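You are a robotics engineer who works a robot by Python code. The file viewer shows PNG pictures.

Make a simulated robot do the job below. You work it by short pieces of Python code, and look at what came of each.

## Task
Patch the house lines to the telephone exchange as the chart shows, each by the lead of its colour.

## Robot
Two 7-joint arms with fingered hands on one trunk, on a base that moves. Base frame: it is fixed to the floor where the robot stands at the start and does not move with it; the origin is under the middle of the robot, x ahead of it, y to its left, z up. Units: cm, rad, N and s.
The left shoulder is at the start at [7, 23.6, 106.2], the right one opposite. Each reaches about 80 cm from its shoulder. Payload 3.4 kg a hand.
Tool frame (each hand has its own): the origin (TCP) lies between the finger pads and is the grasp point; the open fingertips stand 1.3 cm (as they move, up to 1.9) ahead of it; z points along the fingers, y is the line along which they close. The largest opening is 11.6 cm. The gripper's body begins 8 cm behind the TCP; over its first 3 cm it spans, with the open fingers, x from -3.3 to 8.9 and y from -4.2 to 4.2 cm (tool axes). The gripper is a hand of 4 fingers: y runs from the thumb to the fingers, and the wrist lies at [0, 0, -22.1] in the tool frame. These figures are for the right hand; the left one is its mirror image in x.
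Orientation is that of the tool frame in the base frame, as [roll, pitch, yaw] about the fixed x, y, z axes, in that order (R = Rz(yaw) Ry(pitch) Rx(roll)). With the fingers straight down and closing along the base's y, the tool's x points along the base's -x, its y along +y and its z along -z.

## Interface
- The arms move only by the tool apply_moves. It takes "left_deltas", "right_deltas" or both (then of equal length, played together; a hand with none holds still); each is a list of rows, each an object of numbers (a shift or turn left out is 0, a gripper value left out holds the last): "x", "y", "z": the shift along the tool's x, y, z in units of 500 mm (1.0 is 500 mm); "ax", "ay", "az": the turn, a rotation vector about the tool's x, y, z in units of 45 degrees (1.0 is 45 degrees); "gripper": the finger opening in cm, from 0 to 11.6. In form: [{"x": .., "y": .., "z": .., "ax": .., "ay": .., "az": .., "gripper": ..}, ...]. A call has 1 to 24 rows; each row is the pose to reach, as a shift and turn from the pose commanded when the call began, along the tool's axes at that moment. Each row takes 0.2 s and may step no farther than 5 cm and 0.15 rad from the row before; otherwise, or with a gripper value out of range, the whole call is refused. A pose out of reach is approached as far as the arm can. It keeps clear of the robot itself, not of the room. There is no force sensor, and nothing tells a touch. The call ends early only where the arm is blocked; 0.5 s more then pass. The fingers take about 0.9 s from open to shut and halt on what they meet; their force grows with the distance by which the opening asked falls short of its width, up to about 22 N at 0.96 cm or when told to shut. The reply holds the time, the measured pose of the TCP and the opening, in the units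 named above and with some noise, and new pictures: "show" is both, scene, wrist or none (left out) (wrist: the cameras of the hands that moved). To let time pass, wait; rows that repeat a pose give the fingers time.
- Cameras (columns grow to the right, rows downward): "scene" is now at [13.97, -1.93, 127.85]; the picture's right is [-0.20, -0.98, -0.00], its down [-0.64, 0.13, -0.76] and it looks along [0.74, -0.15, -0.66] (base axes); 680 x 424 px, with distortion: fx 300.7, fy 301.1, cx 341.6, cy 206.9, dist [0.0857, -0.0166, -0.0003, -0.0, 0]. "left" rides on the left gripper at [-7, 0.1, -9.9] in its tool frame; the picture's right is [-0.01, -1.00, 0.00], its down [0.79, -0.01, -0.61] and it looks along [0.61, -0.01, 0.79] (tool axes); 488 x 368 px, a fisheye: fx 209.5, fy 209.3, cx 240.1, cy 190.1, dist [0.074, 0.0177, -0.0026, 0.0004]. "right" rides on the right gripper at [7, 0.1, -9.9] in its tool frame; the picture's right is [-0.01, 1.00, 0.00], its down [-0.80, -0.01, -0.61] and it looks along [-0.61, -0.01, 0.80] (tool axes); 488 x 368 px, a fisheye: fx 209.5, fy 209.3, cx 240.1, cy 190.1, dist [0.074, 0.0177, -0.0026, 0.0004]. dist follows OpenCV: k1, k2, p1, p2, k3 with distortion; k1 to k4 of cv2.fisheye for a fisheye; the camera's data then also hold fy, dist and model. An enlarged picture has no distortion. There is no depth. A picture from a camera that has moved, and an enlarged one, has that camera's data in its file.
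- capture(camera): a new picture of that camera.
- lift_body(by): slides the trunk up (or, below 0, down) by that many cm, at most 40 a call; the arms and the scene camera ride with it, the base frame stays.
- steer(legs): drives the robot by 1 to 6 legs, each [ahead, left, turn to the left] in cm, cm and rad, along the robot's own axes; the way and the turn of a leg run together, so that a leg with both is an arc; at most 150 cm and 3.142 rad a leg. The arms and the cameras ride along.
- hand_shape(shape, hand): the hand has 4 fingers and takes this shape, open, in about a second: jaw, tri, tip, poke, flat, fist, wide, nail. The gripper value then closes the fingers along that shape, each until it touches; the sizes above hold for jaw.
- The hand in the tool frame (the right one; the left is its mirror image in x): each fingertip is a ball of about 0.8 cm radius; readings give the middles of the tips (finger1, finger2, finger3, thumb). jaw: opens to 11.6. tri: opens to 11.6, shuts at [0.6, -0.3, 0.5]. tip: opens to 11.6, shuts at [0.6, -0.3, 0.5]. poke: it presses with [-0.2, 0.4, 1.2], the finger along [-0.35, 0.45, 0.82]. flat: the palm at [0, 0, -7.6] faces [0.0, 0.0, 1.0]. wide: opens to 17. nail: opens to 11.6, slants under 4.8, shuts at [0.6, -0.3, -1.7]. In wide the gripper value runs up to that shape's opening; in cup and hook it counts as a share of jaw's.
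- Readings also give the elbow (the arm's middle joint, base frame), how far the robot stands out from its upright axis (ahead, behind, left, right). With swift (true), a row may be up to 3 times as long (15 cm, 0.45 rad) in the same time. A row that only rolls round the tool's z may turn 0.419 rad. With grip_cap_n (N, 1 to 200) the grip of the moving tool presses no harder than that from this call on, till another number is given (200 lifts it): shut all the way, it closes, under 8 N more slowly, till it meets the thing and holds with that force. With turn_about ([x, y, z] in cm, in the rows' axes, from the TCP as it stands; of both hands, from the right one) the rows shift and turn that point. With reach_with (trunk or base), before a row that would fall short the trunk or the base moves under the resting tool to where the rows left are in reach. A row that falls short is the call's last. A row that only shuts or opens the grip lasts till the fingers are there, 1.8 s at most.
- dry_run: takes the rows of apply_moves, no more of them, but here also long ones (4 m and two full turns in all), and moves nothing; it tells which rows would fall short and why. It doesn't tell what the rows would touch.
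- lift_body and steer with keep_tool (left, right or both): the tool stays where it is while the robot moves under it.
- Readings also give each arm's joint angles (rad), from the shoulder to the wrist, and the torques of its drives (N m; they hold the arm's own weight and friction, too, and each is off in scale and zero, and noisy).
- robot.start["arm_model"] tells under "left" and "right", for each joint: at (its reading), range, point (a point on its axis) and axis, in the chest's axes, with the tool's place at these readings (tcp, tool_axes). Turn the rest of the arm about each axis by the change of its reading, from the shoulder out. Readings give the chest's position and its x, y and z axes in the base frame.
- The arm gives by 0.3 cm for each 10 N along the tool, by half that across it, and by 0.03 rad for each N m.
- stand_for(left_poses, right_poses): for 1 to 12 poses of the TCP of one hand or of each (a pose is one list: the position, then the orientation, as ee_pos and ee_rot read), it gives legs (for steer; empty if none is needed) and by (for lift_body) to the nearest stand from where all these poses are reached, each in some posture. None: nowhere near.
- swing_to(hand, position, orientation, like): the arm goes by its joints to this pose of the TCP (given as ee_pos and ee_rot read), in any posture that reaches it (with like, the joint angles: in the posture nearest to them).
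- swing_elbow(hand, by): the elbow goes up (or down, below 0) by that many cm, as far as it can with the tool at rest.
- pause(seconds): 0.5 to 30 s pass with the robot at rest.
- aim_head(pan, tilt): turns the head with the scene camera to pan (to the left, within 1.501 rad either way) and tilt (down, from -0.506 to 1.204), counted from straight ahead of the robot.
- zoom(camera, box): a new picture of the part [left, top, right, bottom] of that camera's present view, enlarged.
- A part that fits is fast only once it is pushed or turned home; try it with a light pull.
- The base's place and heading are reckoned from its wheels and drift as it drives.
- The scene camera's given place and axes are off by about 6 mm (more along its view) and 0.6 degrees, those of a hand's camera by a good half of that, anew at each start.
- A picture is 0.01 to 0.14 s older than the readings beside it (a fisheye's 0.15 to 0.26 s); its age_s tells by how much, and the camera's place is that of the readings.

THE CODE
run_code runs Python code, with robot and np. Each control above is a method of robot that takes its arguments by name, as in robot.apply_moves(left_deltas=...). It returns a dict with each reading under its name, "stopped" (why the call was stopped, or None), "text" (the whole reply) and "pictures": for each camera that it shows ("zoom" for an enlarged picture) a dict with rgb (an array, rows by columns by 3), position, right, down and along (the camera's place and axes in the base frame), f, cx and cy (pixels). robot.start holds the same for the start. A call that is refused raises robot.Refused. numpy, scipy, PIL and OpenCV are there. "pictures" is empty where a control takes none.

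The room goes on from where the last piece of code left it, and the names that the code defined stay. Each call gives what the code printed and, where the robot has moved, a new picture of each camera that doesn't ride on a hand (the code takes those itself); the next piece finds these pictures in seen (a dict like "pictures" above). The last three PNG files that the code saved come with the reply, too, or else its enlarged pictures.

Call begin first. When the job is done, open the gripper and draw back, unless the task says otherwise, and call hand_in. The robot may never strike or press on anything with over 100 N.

Request:
begin()

```text
The code runs in /workdir/runs/start0.
time_s: 0.0
left_ee_pos: [46.53, -2.67, 112.7]
left_ee_rot: [3.14, 0.0, 3.141]
left_gripper_width: 11.62
left_shape: jaw
left_fingertips: [[-1.95, 6.57, 0.5], [1.87, 6.54, 0.5], [1.88, -6.62, 0.43], [-1.91, -6.63, 0.48]]
left_joint angles: [2.133, -0.065, -1.428, 0.82, -1.199, 2.011, -0.56]
left_joint torques: [11.19, 3.05, 3.73, -0.56, 0.13, 0.0, 0.05]
left_elbow: [29.49, 18.81, 120.98]
right_ee_pos: [29.6, -37.2, 121.99]
right_ee_rot: [3.14, 0.0, 3.142]
right_gripper_width: 11.6
right_shape: jaw
right_fingertips: [[1.9, 6.6, 0.49], [-1.96, 6.63, 0.49], [-1.89, -6.63, 0.5], [1.91, -6.6, 0.47]]
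right_joint angles: [0.3, 2.552, 0.162, 1.508, -0.555, 2.011, 1.681]
right_joint torques: [3.19, 4.86, 2.57, -3.46, 0.07, 0.08, -0.02]
right_elbow: [2.81, -38.33, 128.88]
trunk travel left (down, up): [-56.9, 37.1]
robot x, y, heading: [-0.04, -0.07, -0.001]
stands out: [56.1, 26.3, 29.1, 45.3]
chest position: [0.37, -0.15, 106.28]
chest axes: [[1.0, 0.0, -0.002], [0.0, 1.0, 0.0013], [0.002, -0.0013, 1.0]]
head pan, tilt: [-0.199, 0.712]
at 0 s; pictures: scene
```

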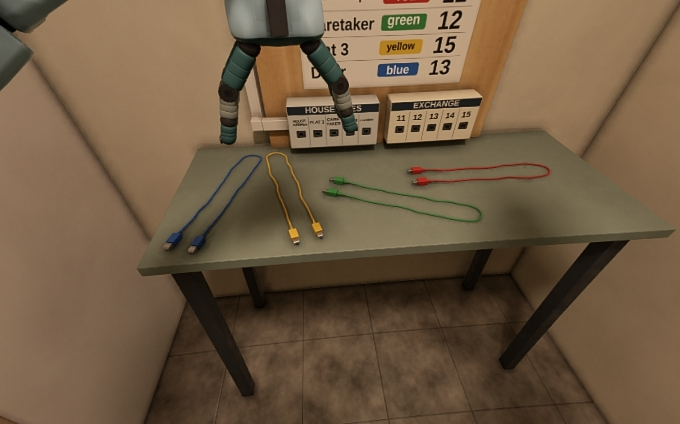

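```python
import json
print(robot.start.keys())
print(json.dumps(robot.start["arm_model"], default=str))
print({k:(v if k!='rgb' else v.shape) for k,v in robot.start['pictures']['scene'].items()})
r=robot.zoom(camera="scene", box=[260,0,500,160])
print(r['text'])
r=robot.zoom(camera="scene", box=[150,130,360,270])
r=robot.zoom(camera="scene", box=[310,130,570,250])
```

```text
dict_keys(['stopped', 'text', 'time_s', 'left_ee_pos', 'left_ee_rot', 'left_gripper_width', 'left_shape', 'left_fingertips', 'left_joint angles', 'left_joint torques', 'left_elbow', 'right_ee_pos', 'right_ee_rot', 'right_gripper_width', 'right_shape', 'right_fingertips', 'right_joint angles', 'right_joint torques', 'right_elbow', 'trunk travel left (down, up)', 'robot x, y, heading', 'stands out', 'chest position', 'chest axes', 'head pan, tilt', 'pictures', 'arm_model'])
{"left": {"at": [2.13279, -0.06475, -1.42768, 0.82048, -1.19852, 2.00975, -0.56043], "range": [[-1.15192, 2.96706], [-0.40143, 2.56563], [-2.56563, 2.56563], [0.03491, 2.51327], [-2.86234, 2.86234], [-2.00713, 2.00713], [-3.00197, 3.00197]], "point": [[6.79, 17.06, 0.0], [6.79, 23.75, -0.01], [13.71, 23.23, 4.37], [29.48, 19.17, 14.83], [36.16, 13.53, 19.94], [46.06, -2.28, 28.77], [46.08, -2.29, 23.27]], "axis": [[0.0, -1.0, 0.0013], [-0.5346, 0.0011, 0.8451], [-0.8434, 0.064, -0.5335], [0.5213, -0.1434, -0.8412], [-0.4798, 0.766, -0.4279], [0.847, 0.5316, 0.0019], [-0.0033, 0.0017, 1.0]], "slides": [false, false, false, false, false, false, false], "tcp": [46.14, -2.32, 6.63], "tool_axes": [[-1.0, -0.0001, -0.0033], [-0.0001, 1.0, -0.0017], [0.0033, -0.0017, -1.0]]}, "right": {"at": [0.30089, 2.55219, 0.16214, 1.50796, -0.55484, 2.01132, 1.68075], "range": [[-1.15192, 2.96706], [-0.40143, 2.56563], [-2.56563, 2.56563], [0.03491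, 2.51327], [-2.86234, 2.86234], [-2.00713, 2.00713], [-3.00197, 3.00197]], "point": [[6.79, -16.78, 0.05], [6.79, -23.47, 0.05], [4.75, -28.02, 6.57], [2.63, -38.26, 22.86], [10.47, -38.9, 29.23], [29.0, -36.84, 38.09], [29.02, -36.85, 32.59]], "axis": [[0.0, -1.0, 0.0013], [-0.9545, -0.0004, -0.2983], [-0.248, -0.5549, 0.7941], [-0.3178, 0.821, 0.4744], [0.8978, 0.0996, 0.429], [-0.1095, 0.994, -0.0018], [0.0031, -0.0014, -1.0]], "slides": [false, false, false, false, false, false, false], "tcp": [29.07, -36.87, 15.95], "tool_axes": [[-1.0, 0.0003, -0.0032], [0.0003, 1.0, -0.0014], [0.0031, -0.0014, -1.0]]}}
{'position': array([ 13.97,  -1.93, 127.85]), 'right': array([-1.970e-01, -9.804e-01, -9.000e-04]), 'down': array([-0.6428,  0.1298, -0.755 ]), 'along': array([ 0.7403, -0.1481, -0.6557]), 'f': 300.7, 'cx': 341.6, 'cy': 206.9, 'fy': 301.1, 'dist': array([ 0.0857, -0.0166, -0.0003, -0.    ,  0.    ]), 'model': 'radial', 'age_s': 0.037, 'rgb': (424, 680, 3)}
2.75 times; it has an f, cx and cy of its own
at 0 s; pictures: 002_zoom.png, 003_zoom.png, 004_zoom.png
```

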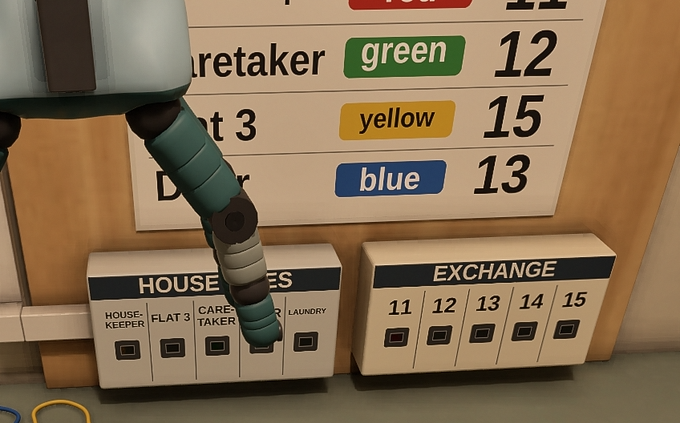

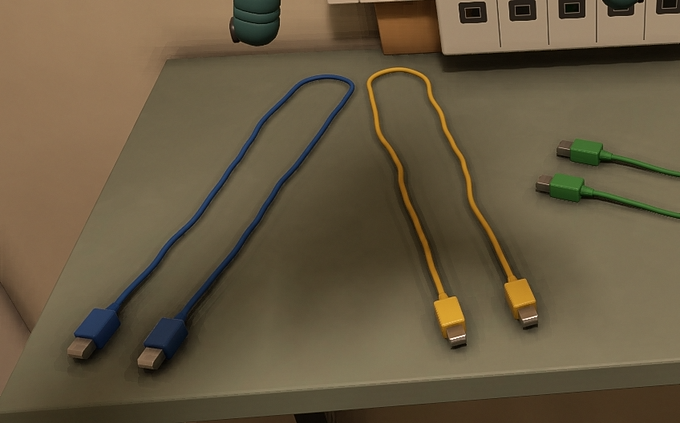

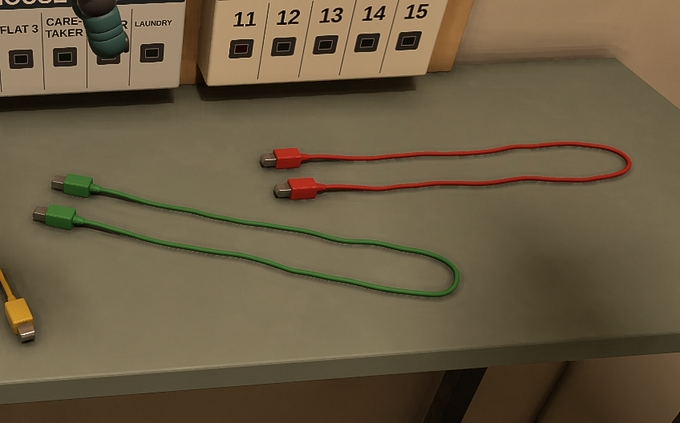

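```python
src = r'''
import numpy as np, cv2, time
from scipy.spatial.transform import Rotation as Rot
from PIL import Image
np.set_printoptions(precision=3, suppress=True, linewidth=160)
S={'last':robot.start}
def upd(r):
    if 'left_ee_pos' in r: S['last']=r
    return r
def Rm(rpy): return Rot.from_euler('xyz',rpy).as_matrix()
def rpy(R): return [float(a) for a in Rot.from_matrix(R).as_euler('xyz')]
def pose(h,r=None):
    r=r or S['last']
    return np.array(r[h+'_ee_pos'],float), Rm(r[h+'_ee_rot'])
CMD={h:pose(h) for h in ('left','right')}
def sync(h=None):
    for k in ([h] if h else ['left','right']): CMD[k]=pose(k)
def mkrows(p0,R0,wps,step=3.0,astep=0.12,grip=None):
    rows=[];pp,Rp=p0,R0
    for (p,R) in wps:
        rv=Rot.from_matrix(Rp.T@R).as_rotvec()
        n=int(max(1,np.ceil(np.linalg.norm(p-pp)/step),np.ceil(np.linalg.norm(rv)/astep)))
        for i in range(1,n+1):
            t=i/n
            rows.append((pp+(p-pp)*t, Rp@Rot.from_rotvec(rv*t).as_matrix()))
        pp,Rp=p,R
    return rows
def torow(p0,R0,p,R,grip=None):
    d=R0.T@(p-p0)/50.; a=Rot.from_matrix(R0.T@R).as_rotvec()/(np.pi/4)
    o=dict(x=float(d[0]),y=float(d[1]),z=float(d[2]),ax=float(a[0]),ay=float(a[1]),az=float(a[2]))
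    if grip is not None: o['gripper']=float(grip)
    return o
def move(h,p=None,R=None,grip=None,step=3.0,astep=0.12,show='none',quiet=False,**kw):
    p0,R0=CMD[h]
    p=p0 if p is None else np.array(p,float); R=R0 if R is None else R
    rows=mkrows(p0,R0,[(p,R)],step,astep)
    r=None
    for i in range(0,len(rows),24):
        ch=rows[i:i+24]; p0,R0=CMD[h]
        r=upd(robot.apply_moves(**{h+'_deltas':[torow(p0,R0,a,b,grip) for a,b in ch]},show=show,**kw))
        CMD[h]=ch[-1]
        pm,Rmm=pose(h)
        e=np.linalg.norm(pm-ch[-1][0]); ea=np.linalg.norm(Rot.from_matrix(Rmm.T@ch[-1][1]).as_rotvec())
        if r['stopped']:
            print('STOPPED',r['stopped']); sync(h); break
    if not quiet: print(h,'at',pose(h)[0],'err',pose(h)[0]-p,'ang %.3f'%ea,'grip',r[h+'_gripper_width'],'t',r['time_s'])
    return r
def dry(h,p,R,step=3.0):
    p0,R0=CMD[h]
    r=robot.dry_run(**{h+'_deltas':[torow(p0,R0,np.array(p,float),R)]})
    return r['text']
def save(pic,name,scale=1):
    a=pic['rgb'] if isinstance(pic,dict) else pic
    im=Image.fromarray(np.asarray(a,np.uint8))
    if scale!=1: im=im.resize((int(im.width*scale),int(im.height*scale)),Image.BICUBIC)
    im.save(name)
def Kof(c): return np.array([[c['f'],0,c['cx']],[0,c.get('fy',c['f']),c['cy']],[0,0,1.]])
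def Rc(c): return np.array([c['right'],c['down'],c['along']],float).T
def ray(c,u,v):
    pt=np.array([[[u,v]]],float); d=c.get('dist',None)
    if d is None or not np.any(d): x=np.array([(u-c['cx'])/c['f'],(v-c['cy'])/c.get('fy',c['f'])])
    elif 'fish' in str(c.get('model')): x=cv2.fisheye.undistortPoints(pt,Kof(c),np.array(d,float)[:4])[0,0]
    else: x=cv2.undistortPoints(pt,Kof(c),np.array(d,float))[0,0]
    w=Rc(c)@np.array([x[0],x[1],1.]); return np.array(c['position'],float), w/np.linalg.norm(w)
def proj(c,P):
    P=np.atleast_2d(np.array(P,float)); Q=(P-np.array(c['position']))@Rc(c); d=c.get('dist',None)
    if d is None or not np.any(d): o=np.c_[Q[:,0]/Q[:,2]*c['f']+c['cx'],Q[:,1]/Q[:,2]*c.get('fy',c['f'])+c['cy']]
    elif 'fish' in str(c.get('model')): o=cv2.fisheye.projectPoints(Q[None].copy(),np.zeros(3),np.zeros(3),Kof(c),np.array(d,float)[:4])[0][0]
    else: o=cv2.projectPoints(Q.copy(),np.zeros(3),np.zeros(3),Kof(c),np.array(d,float))[0][:,0]
    return o
def onz(c,u,v,z):
    o,d=ray(c,u,v); return o+d*(z-o[2])/d[2]
def onplane(c,u,v,p,n):
    o,d=ray(c,u,v); return o+d*((np.array(p)-o)@n)/(d@n)
def tri(obs):
    A=np.zeros((3,3));b=np.zeros(3);rs=[]
    for c,u,v in obs:
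        o,d=ray(c,u,v);M=np.eye(3)-np.outer(d,d);A+=M;b+=M@o;rs.append((o,M))
    P=np.linalg.solve(A,b); return P,[round(float(np.linalg.norm(M@(P-o))),2) for o,M in rs]
def cap(cam):
    r=robot.capture(camera=cam); return r['pictures'][cam]
def zm(cam,box):
    r=robot.zoom(camera=cam,box=[int(b) for b in box]); return r['pictures']['zoom']
def zat(cam,c,P,w):
    u,v=proj(c,P)[0]; H,W=c['rgb'].shape[:2]; hh=w*H/W
    l=min(max(u-w/2,0),W-w); t=min(max(v-hh/2,0),H-hh)
    return zm(cam,[l,t,l+w,t+hh])
def ax(z,y):
    z=np.array(z,float);z/=np.linalg.norm(z);y=np.array(y,float);y=y-z*(y@z);y/=np.linalg.norm(y)
    return np.array([np.cross(y,z),y,z]).T
def rot(axis,deg): 
    a=np.array(axis,float);return Rot.from_rotvec(a/np.linalg.norm(a)*np.radians(deg)).as_matrix()
'''
open('h.py','w').write(src); exec(src)
s0=robot.start['pictures']['scene']
print(dry('left',[35,35,115],CMD['left'][1]))
r=move('left',[35,35,115])
print(r['text'])
r=upd(robot.aim_head(pan=-0.2,tilt=0.3))
s1=r['pictures']['scene']
```

```text
left hand would fall short: row 1 (row 1: joint 1, 6 at its end (1 is at the shoulder); short by 2.3 cm and 0.0 rad; another posture of the arm reaches the last pose; with reach_with the robot looks for a place from which the rows are in reach)
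left fingertips at the last pose, as now bent (base frame): [[36.8, 41.8, 114.4], [33.0, 41.8, 114.4], [33.0, 28.6, 114.4], [36.8, 28.6, 114.4]]
left at [ 35.76  32.98 114.71] err [ 0.76 -2.02 -0.29] ang 0.003 grip 11.62 t 3.8
time_s: 3.8
left_ee_pos: [35.76, 32.98, 114.71]
left_ee_rot: [-3.141, -0.002, 3.141]
left_gripper_width: 11.62
left_shape: jaw
left_fingertips: [[-1.95, 6.57, 0.5], [1.87, 6.54, 0.5], [1.88, -6.62, 0.43], [-1.91, -6.63, 0.48]]
left_joint angles: [2.951, 0.995, -2.302, 1.672, -0.873, 2.016, -1.0]
left_joint torques: [5.49, -6.22, 4.64, -2.13, 0.14, -0.06, 0.08]
left_elbow: [12.04, 45.29, 122.11]
left hand out of reach, approached as far as the arm can: row 14 (row 14: joint 1, 6 at its end (1 is at the shoulder); short by 2.3 cm and 0.0 rad)
right_ee_pos: [29.57, -37.09, 121.99]
right_ee_rot: [3.14, -0.002, 3.142]
right_gripper_width: 11.6
right_shape: jaw
right_fingertips: [[1.9, 6.6, 0.49], [-1.96, 6.63, 0.49], [-1.89, -6.63, 0.5], [1.91, -6.6, 0.47]]
right_joint angles: [0.298, 2.552, 0.161, 1.508, -0.555, 2.011, 1.679]
right_joint torques: [2.64, 4.76, 2.77, -3.57, 0.06, 0.05, -0.03]
right_elbow: [3.18, -38.67, 128.87]
left joints allow a turn about the tool's z of: [1.92, -4.014]
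trunk travel left (down, up): [-56.9, 37.1]
robot x, y, heading: [-0.04, -0.07, -0.001]
stands out: [45.3, 26.3, 52.9, 45.2]
chest position: [0.13, -0.08, 106.31]
chest axes: [[1.0, 0.0001, -0.0012], [-0.0001, 1.0, -0.0001], [0.0012, 0.0001, 1.0]]
head pan, tilt: [-0.199, 0.712]
at 5 s; pictures: scene
```

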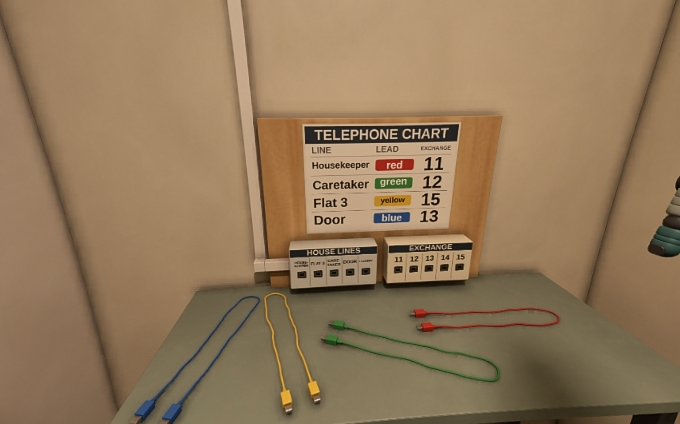

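```python
sync()
zA=zm('scene',[280,228,394,299])
zB=zm('scene',[372,226,486,297])
zC=zm('scene',[270,110,490,247])
print({k:v for k,v in zA.items() if k!='rgb'})
```

```text
{'position': array([ 14.87,  -1.98, 131.8 ]), 'right': array([-0.2 , -0.98,  0.  ]), 'down': array([-0.292,  0.059, -0.954]), 'along': array([ 0.935, -0.191, -0.298]), 'f': 1799.8, 'cx': 367.2, 'cy': -124.4, 'age_s': 0.026}
at 5 s; pictures: 009_zoom.png, 010_zoom.png, 011_zoom.png
```

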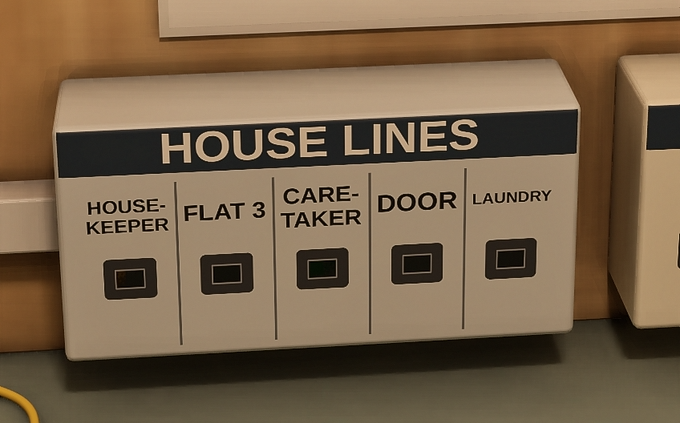

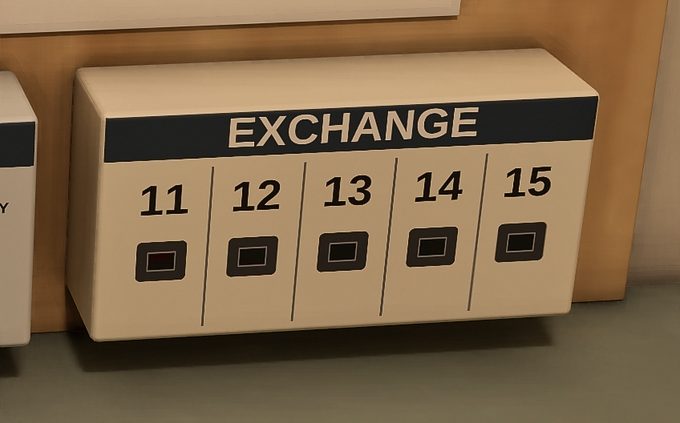

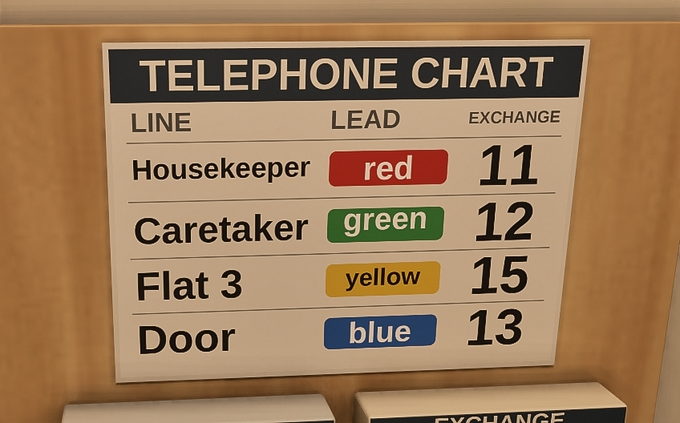

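```python
cr=cap('right'); cl=cap('left')
save(cr,'r.png',1.5); save(cl,'l.png',1.5)
print({k:v for k,v in cr.items() if k!='rgb'})
r=upd(robot.aim_head(pan=-0.2,tilt=0.6))
s2=r['pictures']['scene']
```

```text
{'position': array([ 22.46, -37.11, 131.84]), 'right': array([0.01 , 1.   , 0.001]), 'down': array([ 0.796, -0.008,  0.606]), 'along': array([ 0.606, -0.005, -0.796]), 'f': 209.5, 'cx': 240.1, 'cy': 190.1, 'fy': 209.3, 'dist': array([ 0.074,  0.018, -0.003,  0.   ]), 'model': 'fisheye', 'age_s': 0.204}
at 6 s; pictures: scene, r.png, l.png
```

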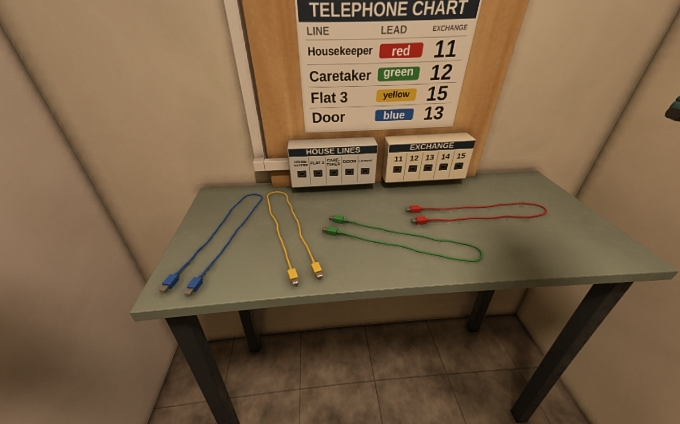

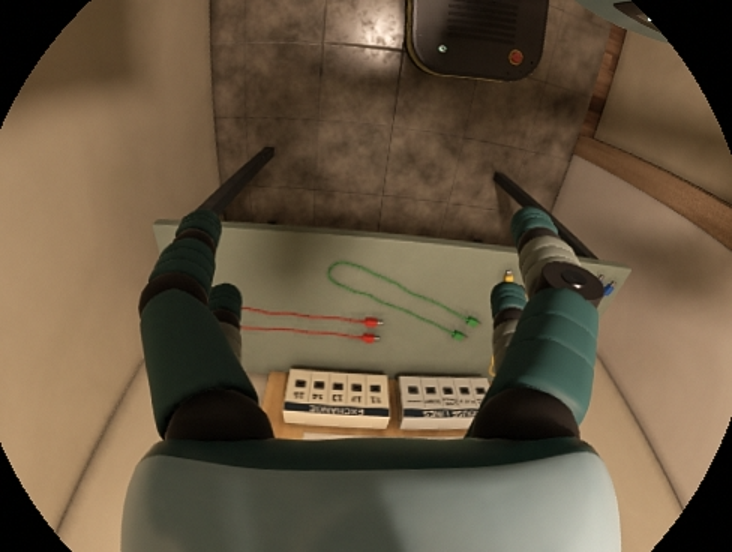

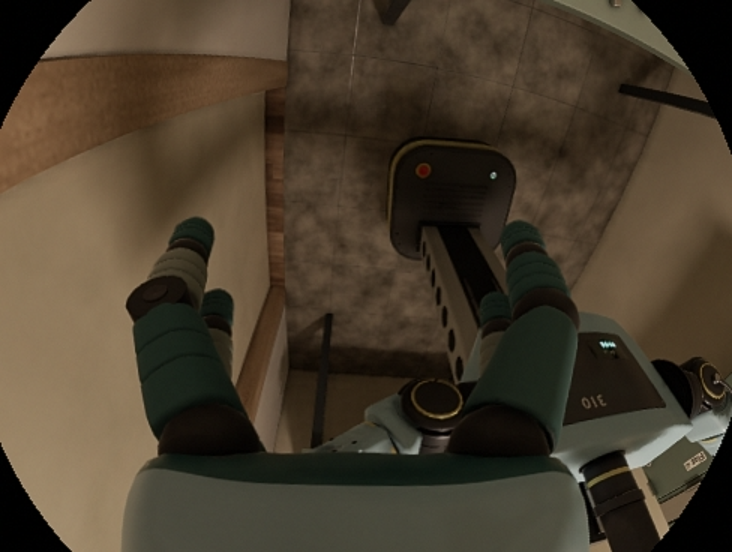

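```python
k=1/1.5
def T(name,a,b):
    P,e=tri([(s2,*a),(cr,b[0]*k,b[1]*k)]); print(name,P,e); return P
T('tab FL',(131,314),(630,269))
T('sock11',(397.5,169),(375,389))
T('sock15',(459,166),(301,384))
T('HK',(301.5,173.5),(482,391))
T('laundry',(365,171),(413,390))
T('red near',(422,220),(371,322))
T('red far',(416,209),(369,338))
T('green near',(331,232),(473,321))
T('green far',(339,219),(458,334))
for n,uv in dict(FL=(131,314),BL=(202,185),BR=(538,171),FR=(676,273),b1=(170,281),b2=(194,284),y1=(293,275),y2=(317,267)).items(): print(n,onz(s2,*uv,75))
# floor/wall line
for uv in [(205,345),(160,410),(525,317),(560,370),(630,420)]: print(uv,onz(s2,*uv,0))
for uv in [(290,90),(288,200),(286,290)]: print(uv,onz(cl,uv[0]*k,uv[1]*k,0))
for uv in [(213,60),(215,150),(218,210)]: print(uv,onz(cr,uv[0]*k,uv[1]*k,0))
```

```text
tab FL [57.945 28.886 79.767] [0.1, 0.1]
sock11 [ 88.733 -33.96   87.706] [0.31, 0.31]
sock15 [ 86.422 -52.009  87.893] [0.3, 0.3]
HK [90.934 -5.985 88.165] [0.22, 0.22]
laundry [ 89.759 -24.376  87.574] [0.29, 0.29]
red near [ 71.557 -35.025  81.492] [0.32, 0.32]
red far [ 76.547 -35.45   81.597] [0.24, 0.24]
green near [ 72.387 -11.106  80.811] [0.21, 0.21]
green far [ 76.446 -14.029  81.245] [0.41, 0.41]
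FL [62.326 31.945 75.   ]
BL [114.357  27.263  75.   ]
BR [ 99.89  -93.498  75.   ]
FR [ 50.159 -86.853  75.   ]
b1 [69.953 26.768 75.   ]
b2 [67.826 21.381 75.   ]
y1 [65.754 -0.622 75.   ]
y2 [67.153 -6.534 75.   ]
(205, 345) [104.22   41.904   0.   ]
(160, 410) [81.359 53.344  0.   ]
(525, 317) [  88.857 -107.608    0.   ]
(560, 370) [  64.569 -103.87     0.   ]
(630, 420) [  45.443 -113.985    0.   ]
(290, 90) [37.079 58.777  0.   ]
(288, 200) [-7.439 63.406  0.   ]
(286, 290) [-56.347  70.392   0.   ]
(213, 60) [ 12.43  -93.924   0.   ]
(215, 150) [ 49.089 -99.638   0.   ]
(218, 210) [  77.466 -104.688    0.   ]
at 6 s; pictures: none, as the robot has not moved
```

```python
r=upd(robot.lift_body(by=8))
r=upd(robot.steer(legs=[[0,-20,0],[0,0,-0.11],[20,0,0]]))
print(r['text']); sync()
r=upd(robot.aim_head(pan=0,tilt=0.85))
s3=r['pictures']['scene']
```

```text
time_s: 11.7
left_ee_pos: [59.25, 6.7, 122.6]
left_ee_rot: [3.14, -0.002, 3.034]
left_gripper_width: 11.62
left_shape: jaw
left_fingertips: [[-1.95, 6.57, 0.5], [1.87, 6.54, 0.5], [1.88, -6.62, 0.43], [-1.91, -6.63, 0.48]]
left_joint angles: [2.955, 0.99, -2.307, 1.669, -0.869, 2.016, -1.002]
left_joint torques: [6.13, -5.06, 4.75, -1.68, 0.19, 0.03, 0.06]
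left_elbow: [36.87, 21.41, 130.21]
right_ee_pos: [45.75, -62.23, 129.95]
right_ee_rot: [3.14, -0.003, 3.037]
right_gripper_width: 11.6
right_shape: jaw
right_fingertips: [[1.9, 6.6, 0.49], [-1.96, 6.63, 0.49], [-1.89, -6.63, 0.5], [1.91, -6.6, 0.47]]
right_joint angles: [0.293, 2.552, 0.166, 1.497, -0.555, 2.016, 1.679]
right_joint torques: [3.78, 4.87, 2.55, -3.45, 0.03, 0.19, 0.01]
right_elbow: [18.7, -60.78, 137.03]
trunk travel left (down, up): [-64.7, 29.3]
robot x, y, heading: [20.0, -22.36, -0.109]
stands out: [45.5, 26.3, 52.8, 45.2]
chest position: [20.33, -22.28, 113.99]
chest axes: [[0.9943, -0.1067, -0.0028], [0.1067, 0.9943, 0.0], [0.0028, -0.0003, 1.0]]
head pan, tilt: [-0.202, 0.599]
at 13 s; pictures: scene
```

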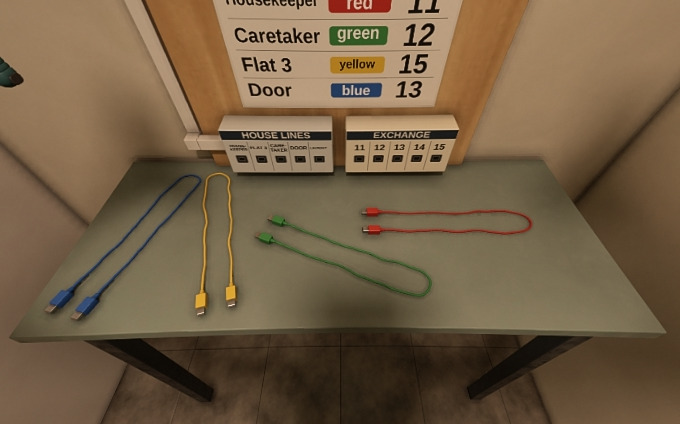

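```python
z1=zm('scene',[170,265,270,327])
z2=zm('scene',[25,270,125,332])
z3=zm('scene',[245,180,395,274])
```

```text
at 13 s; pictures: 020_zoom.png, 021_zoom.png, 022_zoom.png
```

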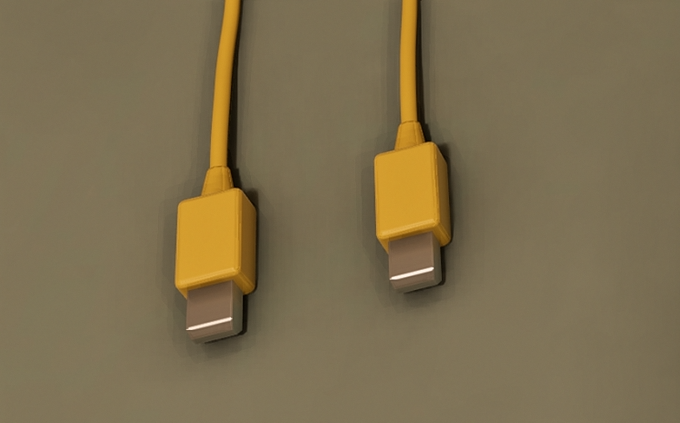

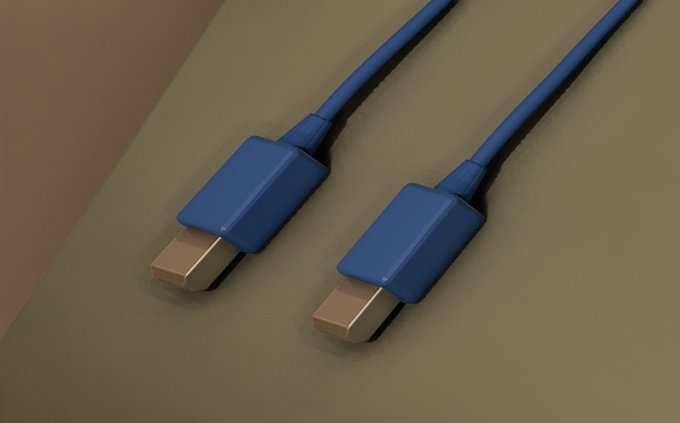

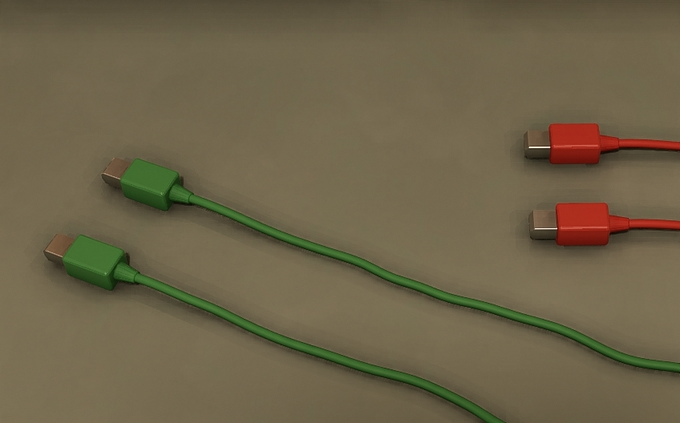

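```python
src2=r'''
from scipy.optimize import least_squares
AM=robot.start['arm_model']
def chest(r=None):
    r=r or S['last']; return np.array(r['chest position'],float), np.array(r['chest axes'],float).T
def fk_c(h,q):
    m=AM[h]; R=np.eye(3); t=np.zeros(3); pts=[]
    for i in range(7):
        a=np.array(m['axis'][i]); a=a/np.linalg.norm(a); p=np.array(m['point'][i]); pts.append(R@p+t)
        Ri=Rot.from_rotvec(a*(q[i]-m['at'][i])).as_matrix()
        t=R@(p-Ri@p)+t; R=R@Ri
    return R@np.array(m['tcp'])+t, R@np.array(m['tool_axes']).T, pts
def fk(h,q,ch=None):
    c,C=ch or chest(); p,R,pts=fk_c(h,q); return c+C@p, C@R, [c+C@a for a in pts]
def ik(h,p,R,q0,ch=None,wm=0.02):
    rg=np.array(AM[h]['range']); mid=rg.mean(1); hw=(rg[:,1]-rg[:,0])/2
    def f(q):
        a,b,_=fk(h,q,ch); return np.r_[a-p,20*Rot.from_matrix(Rot.from_matrix(b).as_matrix().T@R).as_rotvec(),wm*((q-mid)/hw)**3*5]
    s=least_squares(f,np.clip(q0,rg[:,0]+1e-3,rg[:,1]-1e-3),bounds=(rg[:,0],rg[:,1]),max_nfev=60)
    return s.x,float(np.linalg.norm(s.fun[:6]))
def iks(h,p,R,ch=None,n=8):
    rg=np.array(AM[h]['range']); out=[]; rs=np.random.RandomState(0)
    for i in range(n):
        q,e=ik(h,p,R,rs.uniform(rg[:,0],rg[:,1]),ch)
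        if e<0.1 and not any(np.abs(q-o).max()<0.3 for o in out): out.append(q)
    return out
TH=-0.109
def Wm(): return rot([0,0,1],np.degrees(TH))
def w2b(p): return Wm()@np.array(p,float)
def b2w(p): return Wm().T@np.array(p,float)
def tool(yaw,tilt,cam,h='right'):
    # yaw (deg, wall frame) of the direction the fingers lean to; tilt from straight down; cam 'under' or 'over'
    t=np.radians(tilt); z=[np.sin(t),0,-np.cos(t)]
    s=1 if cam=='under' else -1
    if h=='left': s=-s
    return Wm()@rot([0,0,1],yaw)@ax(z,[0,s,0])
'''
open('h2.py','w').write(src2); exec(src2)
for h in ('left','right'):
    p,R,pts=fk(h,S['last'][h+'_joint angles']); print(h,p,pose(h)[0],pts[3],np.abs(R-pose(h)[1]).max())
for sh in ('tip','tri','nail'):
    r=upd(robot.hand_shape(shape=sh,hand='right')); print(sh,r['right_fingertips'],r['right_gripper_width'])
    r=move('right',grip=2.2); r=move('right',grip=2.2); print(r['right_fingertips'])
    save(cap('right'),sh+'.png',1.5)
```

```text
left [ 58.93    6.803 122.782] [ 59.08   6.58 122.71] [ 36.801  21.721 130.177] 0.0007060194748356604
right [ 45.351 -62.048 130.113] [ 45.51 -62.21 129.84] [ 18.971 -60.589 137.015] 0.0027557730241878882
tip [[1.9, 6.6, 0.49], [-1.96, 6.63, 0.49], [-1.89, -6.63, 0.5], [1.91, -6.6, 0.47]] 11.6
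right at [ 45.38 -62.28 129.86] err [-0.37 -0.05 -0.09] ang 0.001 grip 2.12 t 16.5
right at [ 45.36 -62.28 129.85] err [-0.39 -0.05 -0.1 ] ang 0.001 grip 2.12 t 16.8
[[1.91, 1.98, 0.6], [-1.93, 1.91, 0.49], [-1.91, -1.96, 0.49], [1.91, -2.01, 0.5]]
tri [[1.88, 6.4, 0.44], [-1.9, 6.44, 0.48], [-1.8, -6.4, 0.5], [1.98, -6.49, 0.45]] 11.54
right at [ 45.36 -62.28 129.85] err [-0.39 -0.05 -0.1 ] ang 0.001 grip 2.04 t 20.0
right at [ 45.36 -62.28 129.85] err [-0.39 -0.05 -0.1 ] ang 0.001 grip 2.05 t 20.4
[[1.86, 1.88, 0.5], [-1.87, 1.85, 0.54], [-1.95, -1.95, 0.54], [1.87, -1.93, 0.48]]
nail [[1.91, 6.52, 0.54], [-1.91, 6.5, 0.5], [-1.98, -6.35, 0.52], [1.95, -6.56, 0.45]] 11.56
right at [ 45.36 -62.28 129.85] err [-0.39 -0.05 -0.1 ] ang 0.001 grip 2.11 t 23.6
right at [ 45.36 -62.28 129.85] err [-0.39 -0.05 -0.1 ] ang 0.001 grip 2.14 t 23.9
[[1.97, 1.89, -1.63], [-1.88, 1.9, -1.67], [-1.91, -1.89, -1.68], [1.9, -1.86, -1.7]]
at 24 s; pictures: scene, tip.png, tri.png, nail.png
```

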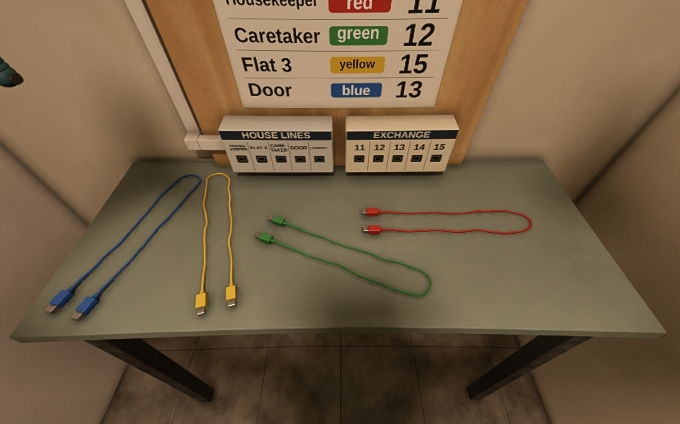

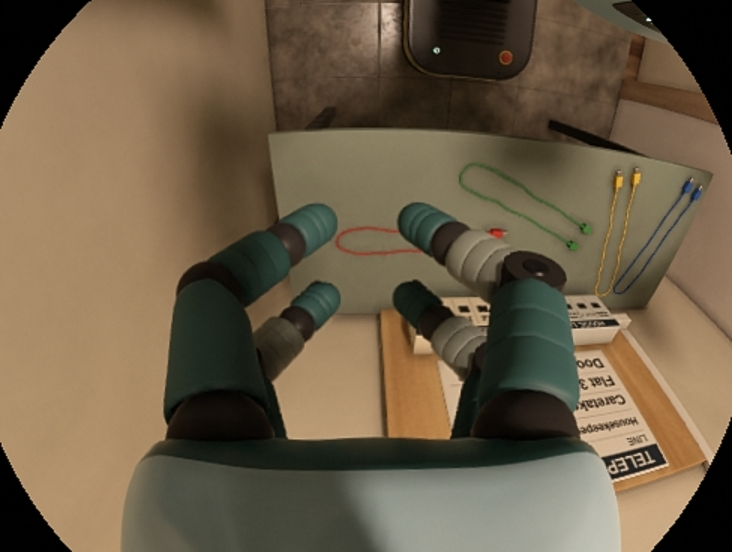

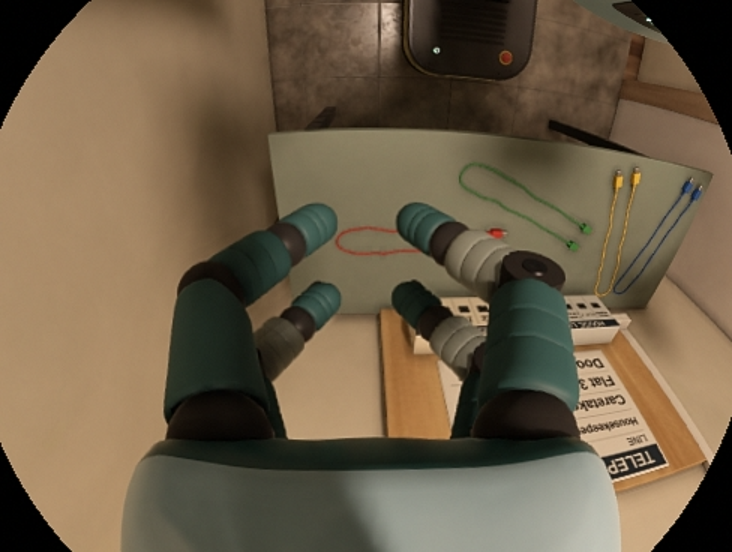

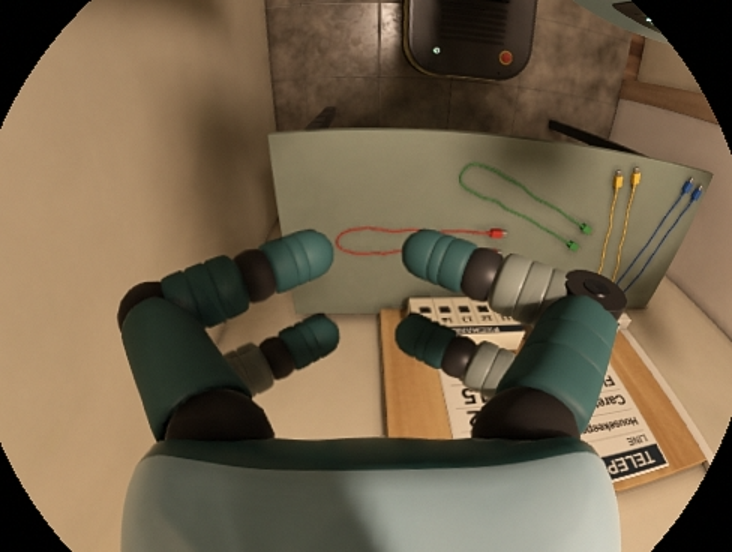

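```python
r=upd(robot.hand_shape(shape='jaw',hand='right'))
for n,uv in dict(FL=(12,335),BL=(140,160),BR=(543,158),FR=(667,331)).items(): print(n,b2w(onz(s3,*uv,80)))
for n,uv in dict(b1=(61,297),b2=(87,305),y1=(201,299),y2=(231,292),g1=(266,237),g2=(278,220),r1=(373,229),r2=(373,211)).items(): print(n,b2w(onz(s3,*uv,81.5)))
for n,a,b in [('HK',(241.5,159),(301.5,173.5)),('L',(319.5,159),(365,171)),('11',(359,159),(397.5,169)),('15',(438,158.5),(459,166))]:
    P,e=tri([(s3,*a),(s2,*b)]); print(n,b2w(P),e)
print(b2w(chest()[0]))
def CH(x,y,z): return (w2b([x,y,z]),Wm())
for z in (114,124,132):
  for nm,p,yaw in [('15',(87.5,-42,88.5),0),('11',(87.5,-24,88.5),0),('CT',(87.5,-5,88.5),0),('red',(75,-28,81.5),90),('green',(73,-4,81.5),65)]:
    print(z,nm,[np.round(q,2).tolist() for q in iks('right',w2b(p),tool(yaw,0,'under'),CH(39,-12,z),n=5)])
```

```text
FL [55.253 34.93  80.   ]
BL [100.386  34.428  80.   ]
BR [101.368 -74.373  80.   ]
FR [ 56.032 -74.501  80.   ]
b1 [61.019 29.908 81.5  ]
b2 [59.429 24.733 81.5  ]
y1 [60.065  5.674 81.5  ]
y2 [61.321  0.66  81.5  ]
g1 [73.745 -3.619 81.5  ]
g2 [78.419 -5.51  81.5  ]
r1 [ 75.897 -26.775  81.5  ]
r2 [ 81.113 -27.13   81.5  ]
HK [91.943  3.997 87.867] [0.08, 0.08]
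L [ 92.388 -14.48   87.6  ] [0.03, 0.03]
11 [ 91.829 -23.969  88.068] [0.02, 0.02]
15 [ 92.574 -42.814  87.598] [0.14, 0.14]
[ 22.509 -19.909 114.12 ]
114 15 [[1.52, 1.06, -1.61, 1.7, -1.61, 1.49, 2.22]]
114 11 [[1.65, 0.59, -1.78, 1.65, -1.51, 1.4, 2.62]]
114 CT [[1.62, -0.04, -1.77, 1.14, -1.44, 1.41, 2.73]]
114 red [[1.34, 0.93, -1.69, 2.18, -1.86, 1.4, 1.28], [1.32, 0.93, -1.67, 2.18, 1.28, -1.41, -1.87]]
114 green [[1.46, 0.04, -1.79, 1.68, -1.71, 1.36, 2.1], [1.36, 0.06, -1.71, 1.68, 1.35, -1.45, -1.05]]
124 15 [[1.03, 0.98, -1.27, 1.6, -1.87, 1.43, 2.17], [0.54, -0.33, 0.53, 1.6, 2.59, 1.91, 1.03]]
124 11 [[1.23, 0.56, -1.53, 1.55, -1.85, 1.42, 2.57], [0.4, -0.36, -0.02, 1.55, 2.8, 1.96, 1.6]]
124 CT [[1.31, -0.08, -1.66, 1.0, -1.76, 1.38, 2.68]]
124 red [[1.06, 0.85, -1.68, 1.99, -2.1, 1.27, 1.23], [-0.13, -0.27, -0.09, 1.99, 2.86, 1.86, -0.02], [0.99, 0.85, -1.6, 1.99, 1.02, -1.31, -1.93]]
124 green [[1.14, 0.02, -1.79, 1.49, -2.0, 1.33, 2.01], [0.06, -0.4, -0.67, 1.49, 2.86, 1.79, 1.1], [1.05, 0.03, -1.7, 1.49, 1.05, -1.4, -1.17]]
132 15 [[0.94, 0.88, -1.34, 1.43, -1.93, 1.25, 2.13], [0.46, -0.29, 0.56, 1.43, 2.66, 1.7, 1.09]]
132 11 [[1.09, 0.49, -1.56, 1.38, -1.96, 1.28, 2.51], [0.34, -0.33, 0.0, 1.38, 2.83, 1.73, 1.63]]
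132 CT [[1.12, -0.19, -1.62, 0.74, -1.9, 1.27, 2.56]]
132 red [[0.63, 0.74, -1.37, 1.75, -2.33, 1.27, 1.06], [0.89, 0.75, -1.68, 1.75, -2.22, 1.14, 1.18], [-0.16, -0.28, -0.02, 1.75, 2.86, 1.6, -0.03], [-0.15, -0.4, 0.07, 1.75, -0.38, -1.56, 3.0], [0.78, 0.75, -1.55, 1.75, 0.88, -1.19, -2.01]]
132 green [[0.93, -0.04, -1.78, 1.24, -2.15, 1.23, 1.89], [0.07, -0.4, -0.61, 1.24, 2.86, 1.53, 1.11], [0.7, -0.03, -1.49, 1.24, 0.72, -1.38, -1.39]]
at 25 s; pictures: scene
```

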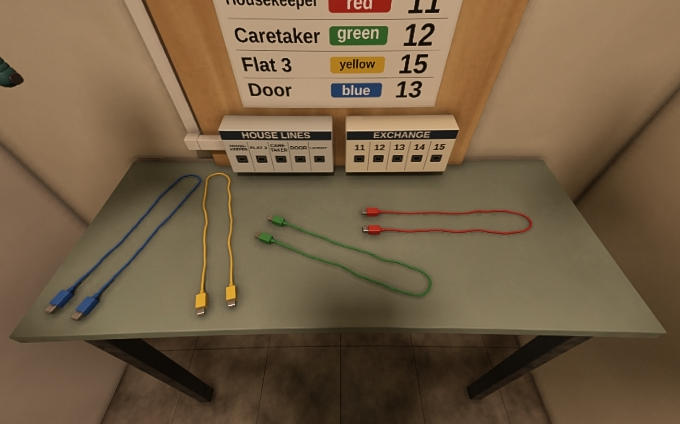

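```python
def swing(h,p,R,like):
    r=upd(robot.swing_to(hand=h,position=[float(a) for a in p],orientation=rpy(R),like=[float(a) for a in like]))
    sync(h); print(h,b2w(pose(h)[0]),r[h+'_joint angles'],'elbow',b2w(r[h+'_elbow']),r['stopped']); return r
r=upd(robot.lift_body(by=6)); sync()
pR=w2b([60,-42,108]); RR=tool(0,0,'under')
qs=iks('right',pR,RR); print(qs)
pL=w2b([60,8,108]); RL=tool(0,0,'under','left')
ql=iks('left',pL,RL); print(ql)
```

```text
[array([-0.432,  2.253,  0.644,  2.161, -0.997,  1.323,  2.451]), array([ 2.077,  1.114, -1.78 ,  2.161, -1.249,  1.654,  2.61 ]), array([-0.526,  2.186,  0.758,  2.16 ,  2.084, -1.392, -0.648])]
[array([-0.266,  2.157,  0.435,  2.146, -1.032,  1.364,  2.294]), array([ 2.001,  1.276, -1.695,  2.146, -1.309,  1.745,  2.454]), array([-0.35 ,  2.076,  0.547,  2.146,  2.048, -1.438, -0.806])]
at 26 s; pictures: scene
```

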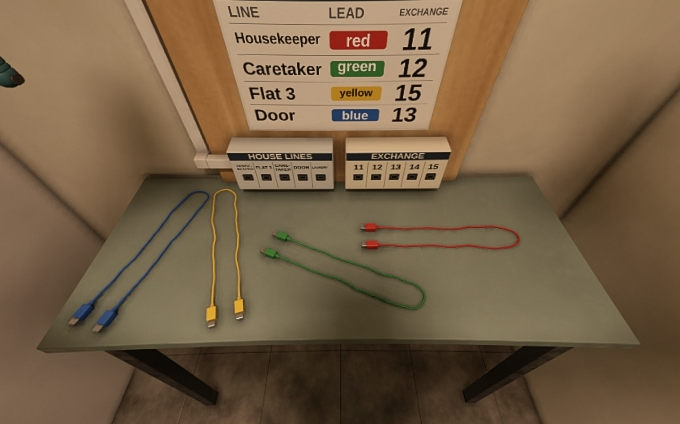

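```python
r=swing('right',pR,RR,[1.8,1.1,-1.7,2.16,-1.4,1.6,2.5])
r=swing('left',pL,RL,[1.8,1.2,-1.7,2.15,-1.4,1.7,2.4])
print(r['text'])
```

```text
right [ 60.072 -42.065 107.98 ] [1.885, 1.122, -1.56, 2.169, -1.292, 1.735, 2.644] elbow [ 43.075 -66.64  124.51 ] None
left [ 60.057   7.991 107.95 ] [1.908, 1.29, -1.588, 2.159, -1.321, 1.773, 2.464] elbow [ 38.942  29.039 123.6  ] None
time_s: 32.2
left_ee_pos: [60.57, 1.41, 107.95]
left_ee_rot: [-3.14, 0.001, -0.107]
left_gripper_width: 11.62
left_shape: jaw
left_fingertips: [[-1.95, 6.57, 0.5], [1.87, 6.54, 0.5], [1.88, -6.62, 0.43], [-1.91, -6.63, 0.48]]
left_joint angles: [1.908, 1.29, -1.588, 2.159, -1.321, 1.773, 2.464]
left_joint torques: [6.99, -1.94, 5.59, -0.52, 0.23, 0.11, 0.1]
left_elbow: [41.87, 24.63, 123.6]
right_ee_pos: [55.18, -48.35, 107.97]
right_ee_rot: [3.14, -0.002, 3.032]
right_gripper_width: 11.53
right_shape: jaw
right_fingertips: [[1.86, 6.62, 0.38], [-1.88, 6.59, 0.46], [-1.92, -6.59, 0.43], [1.85, -6.57, 0.39]]
right_joint angles: [1.881, 1.124, -1.56, 2.171, -1.293, 1.731, 2.644]
right_joint torques: [8.67, -1.78, 4.99, -1.11, 0.07, 0.07, -0.06]
right_elbow: [35.45, -71.13, 124.62]
trunk travel left (down, up): [-70.7, 23.3]
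robot x, y, heading: [20.0, -22.37, -0.109]
stands out: [42.8, 26.3, 55.6, 53.3]
chest position: [20.24, -22.33, 120.11]
chest axes: [[0.9943, -0.1067, -0.0021], [0.1067, 0.9943, -0.0001], [0.0021, -0.0001, 1.0]]
head pan, tilt: [0.0, 0.848]
at 32 s; pictures: scene
```

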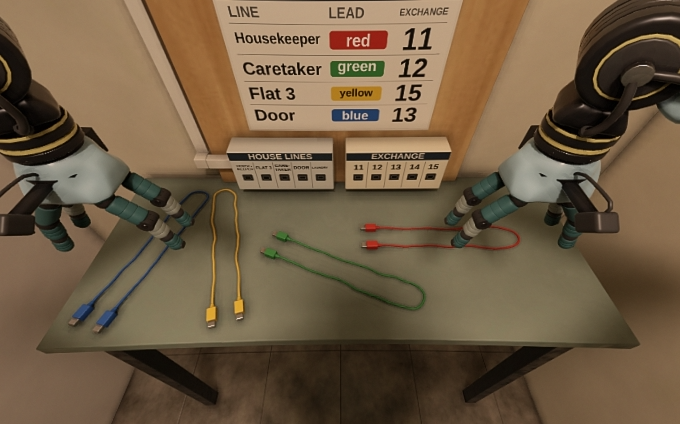

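```python
r=upd(robot.steer(legs=[[16,0,0.01]])); sync(); print(r['stopped'], r['robot x, y, heading'], r['stands out'])
TH=-0.099
r=move('right',w2b([78,-33,96]),tool(0,0,'under'))
print(r['right_joint angles'],b2w(r['right_elbow']))
c=cap('right'); save(c,'r.png',1.5)
z=zat('right',c,w2b([92,-33,88]),120)
save(z,'z.png')
print(z['rgb'].shape,z['f'])
```

```text
None [35.88, -23.77, -0.096] [43.0, 26.3, 55.6, 53.3]
right at [ 74.29 -40.41  96.09] err [-0.066  0.138  0.09 ] ang 0.003 grip 11.53 t 35.9
[1.641, 0.791, -1.702, 2.086, -1.569, 1.477, 2.866] [ 66.58 -61.35 121.21]
(488, 488, 3) 792.6
at 36 s; pictures: scene, r.png, z.png
```

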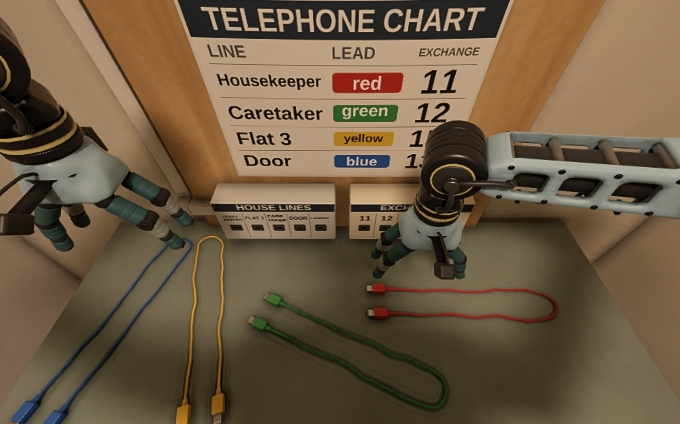

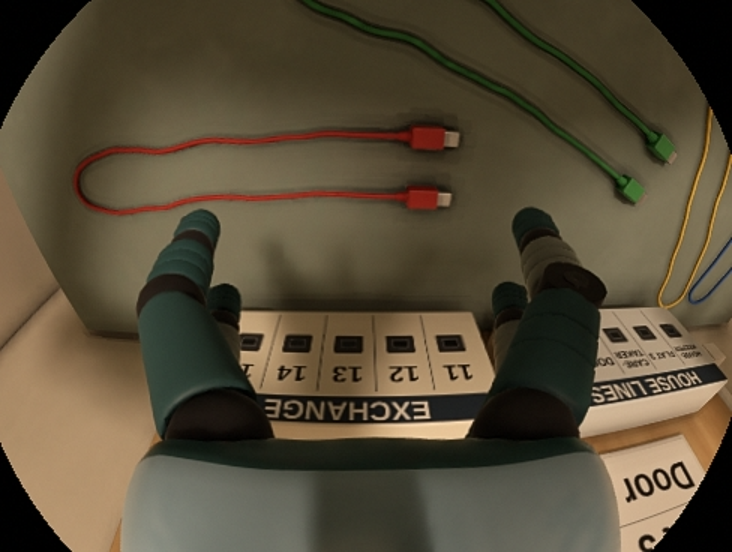

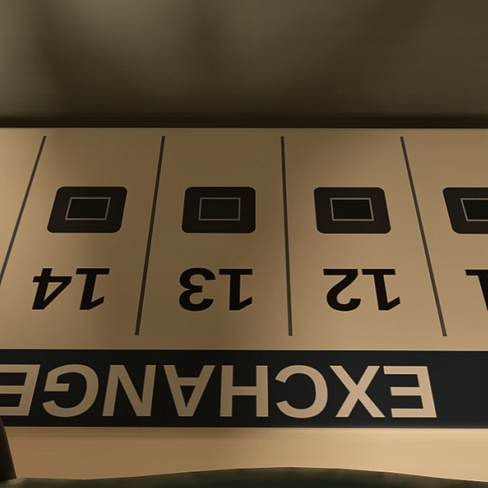

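```python
r=upd(robot.steer(legs=[[0,14,0]])); sync(); print(r['stopped'], r['robot x, y, heading'], r['stands out'], b2w(chest()[0]))
r=move('left',w2b([76,28,108]))
def mv(h,pw,yaw=None,tilt=0,cam='under',**kw):
    r=move(h,w2b(pw),None if yaw is None else tool(yaw,tilt,cam,h),quiet=True,**kw)
    p,R=pose(h); print(h,b2w(p),'err',b2w(p)-pw,'q',np.round(r[h+'_joint angles'],2),'g',r[h+'_gripper_width'], 'SHORT' if 'out of reach' in r['text'] else '')
    return r
def shot(h,Pw,w=82):
    r=upd(robot.pause(seconds=0.5))
    c=S.get('cam_'+h)
    c=cap(h)
    u,v=proj(c,w2b(Pw))[0]
    l=min(max(u-w/2,0),488-w); t=min(max(v-w/2,0),368-w)
    z=zm(h,[l,t,l+w,t+w]); z['tcp']=pose(h); z['full']=c
    return z
r=mv('right',[80,-28.5,90],0)
V=[shot('right',[92,-28.5,88])]
save(V[0],'z.png',1.5); save(V[0]['full'],'r.png',1.5)
print({k:v for k,v in V[0].items() if k not in('rgb','full')})
print({k:v for k,v in V[0]['full'].items() if k not in('rgb','full')})
```

```text
None [37.31, -9.87, -0.094] [43.9, 26.3, 55.6, 47.5] [ 38.684  -6.217 120.05 ]
left at [ 78.44  20.2  107.87] err [ 0.045 -0.151 -0.13 ] ang 0.003 grip 11.62 t 39.1
right [ 79.953 -28.447  90.02 ] err [-0.047  0.053  0.02 ] q [ 1.53  1.04 -1.78  2.04 -1.7   1.36  2.58] g 11.53 
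{'position': array([ 69.73, -35.39,  99.83]), 'right': array([ 0.107,  0.994, -0.   ]), 'down': array([ 0.791, -0.085,  0.605]), 'along': array([ 0.602, -0.065, -0.796]), 'f': 1090.4, 'cx': 250.3, 'cy': -188.5, 'age_s': 0.189, 'tcp': (array([ 76.75, -36.22,  90.02]), array([[-0.995,  0.097, -0.001],
       [ 0.097,  0.995, -0.   ],
       [ 0.001, -0.001, -1.   ]]))}
{'position': array([ 69.73, -35.39,  99.83]), 'right': array([ 0.107,  0.994, -0.   ]), 'down': array([ 0.791, -0.085,  0.605]), 'along': array([ 0.602, -0.065, -0.796]), 'f': 209.5, 'cx': 240.1, 'cy': 190.1, 'fy': 209.3, 'dist': array([ 0.074,  0.018, -0.003,  0.   ]), 'model': 'fisheye', 'age_s': 0.189}
at 41 s; pictures: scene, z.png, r.png
```

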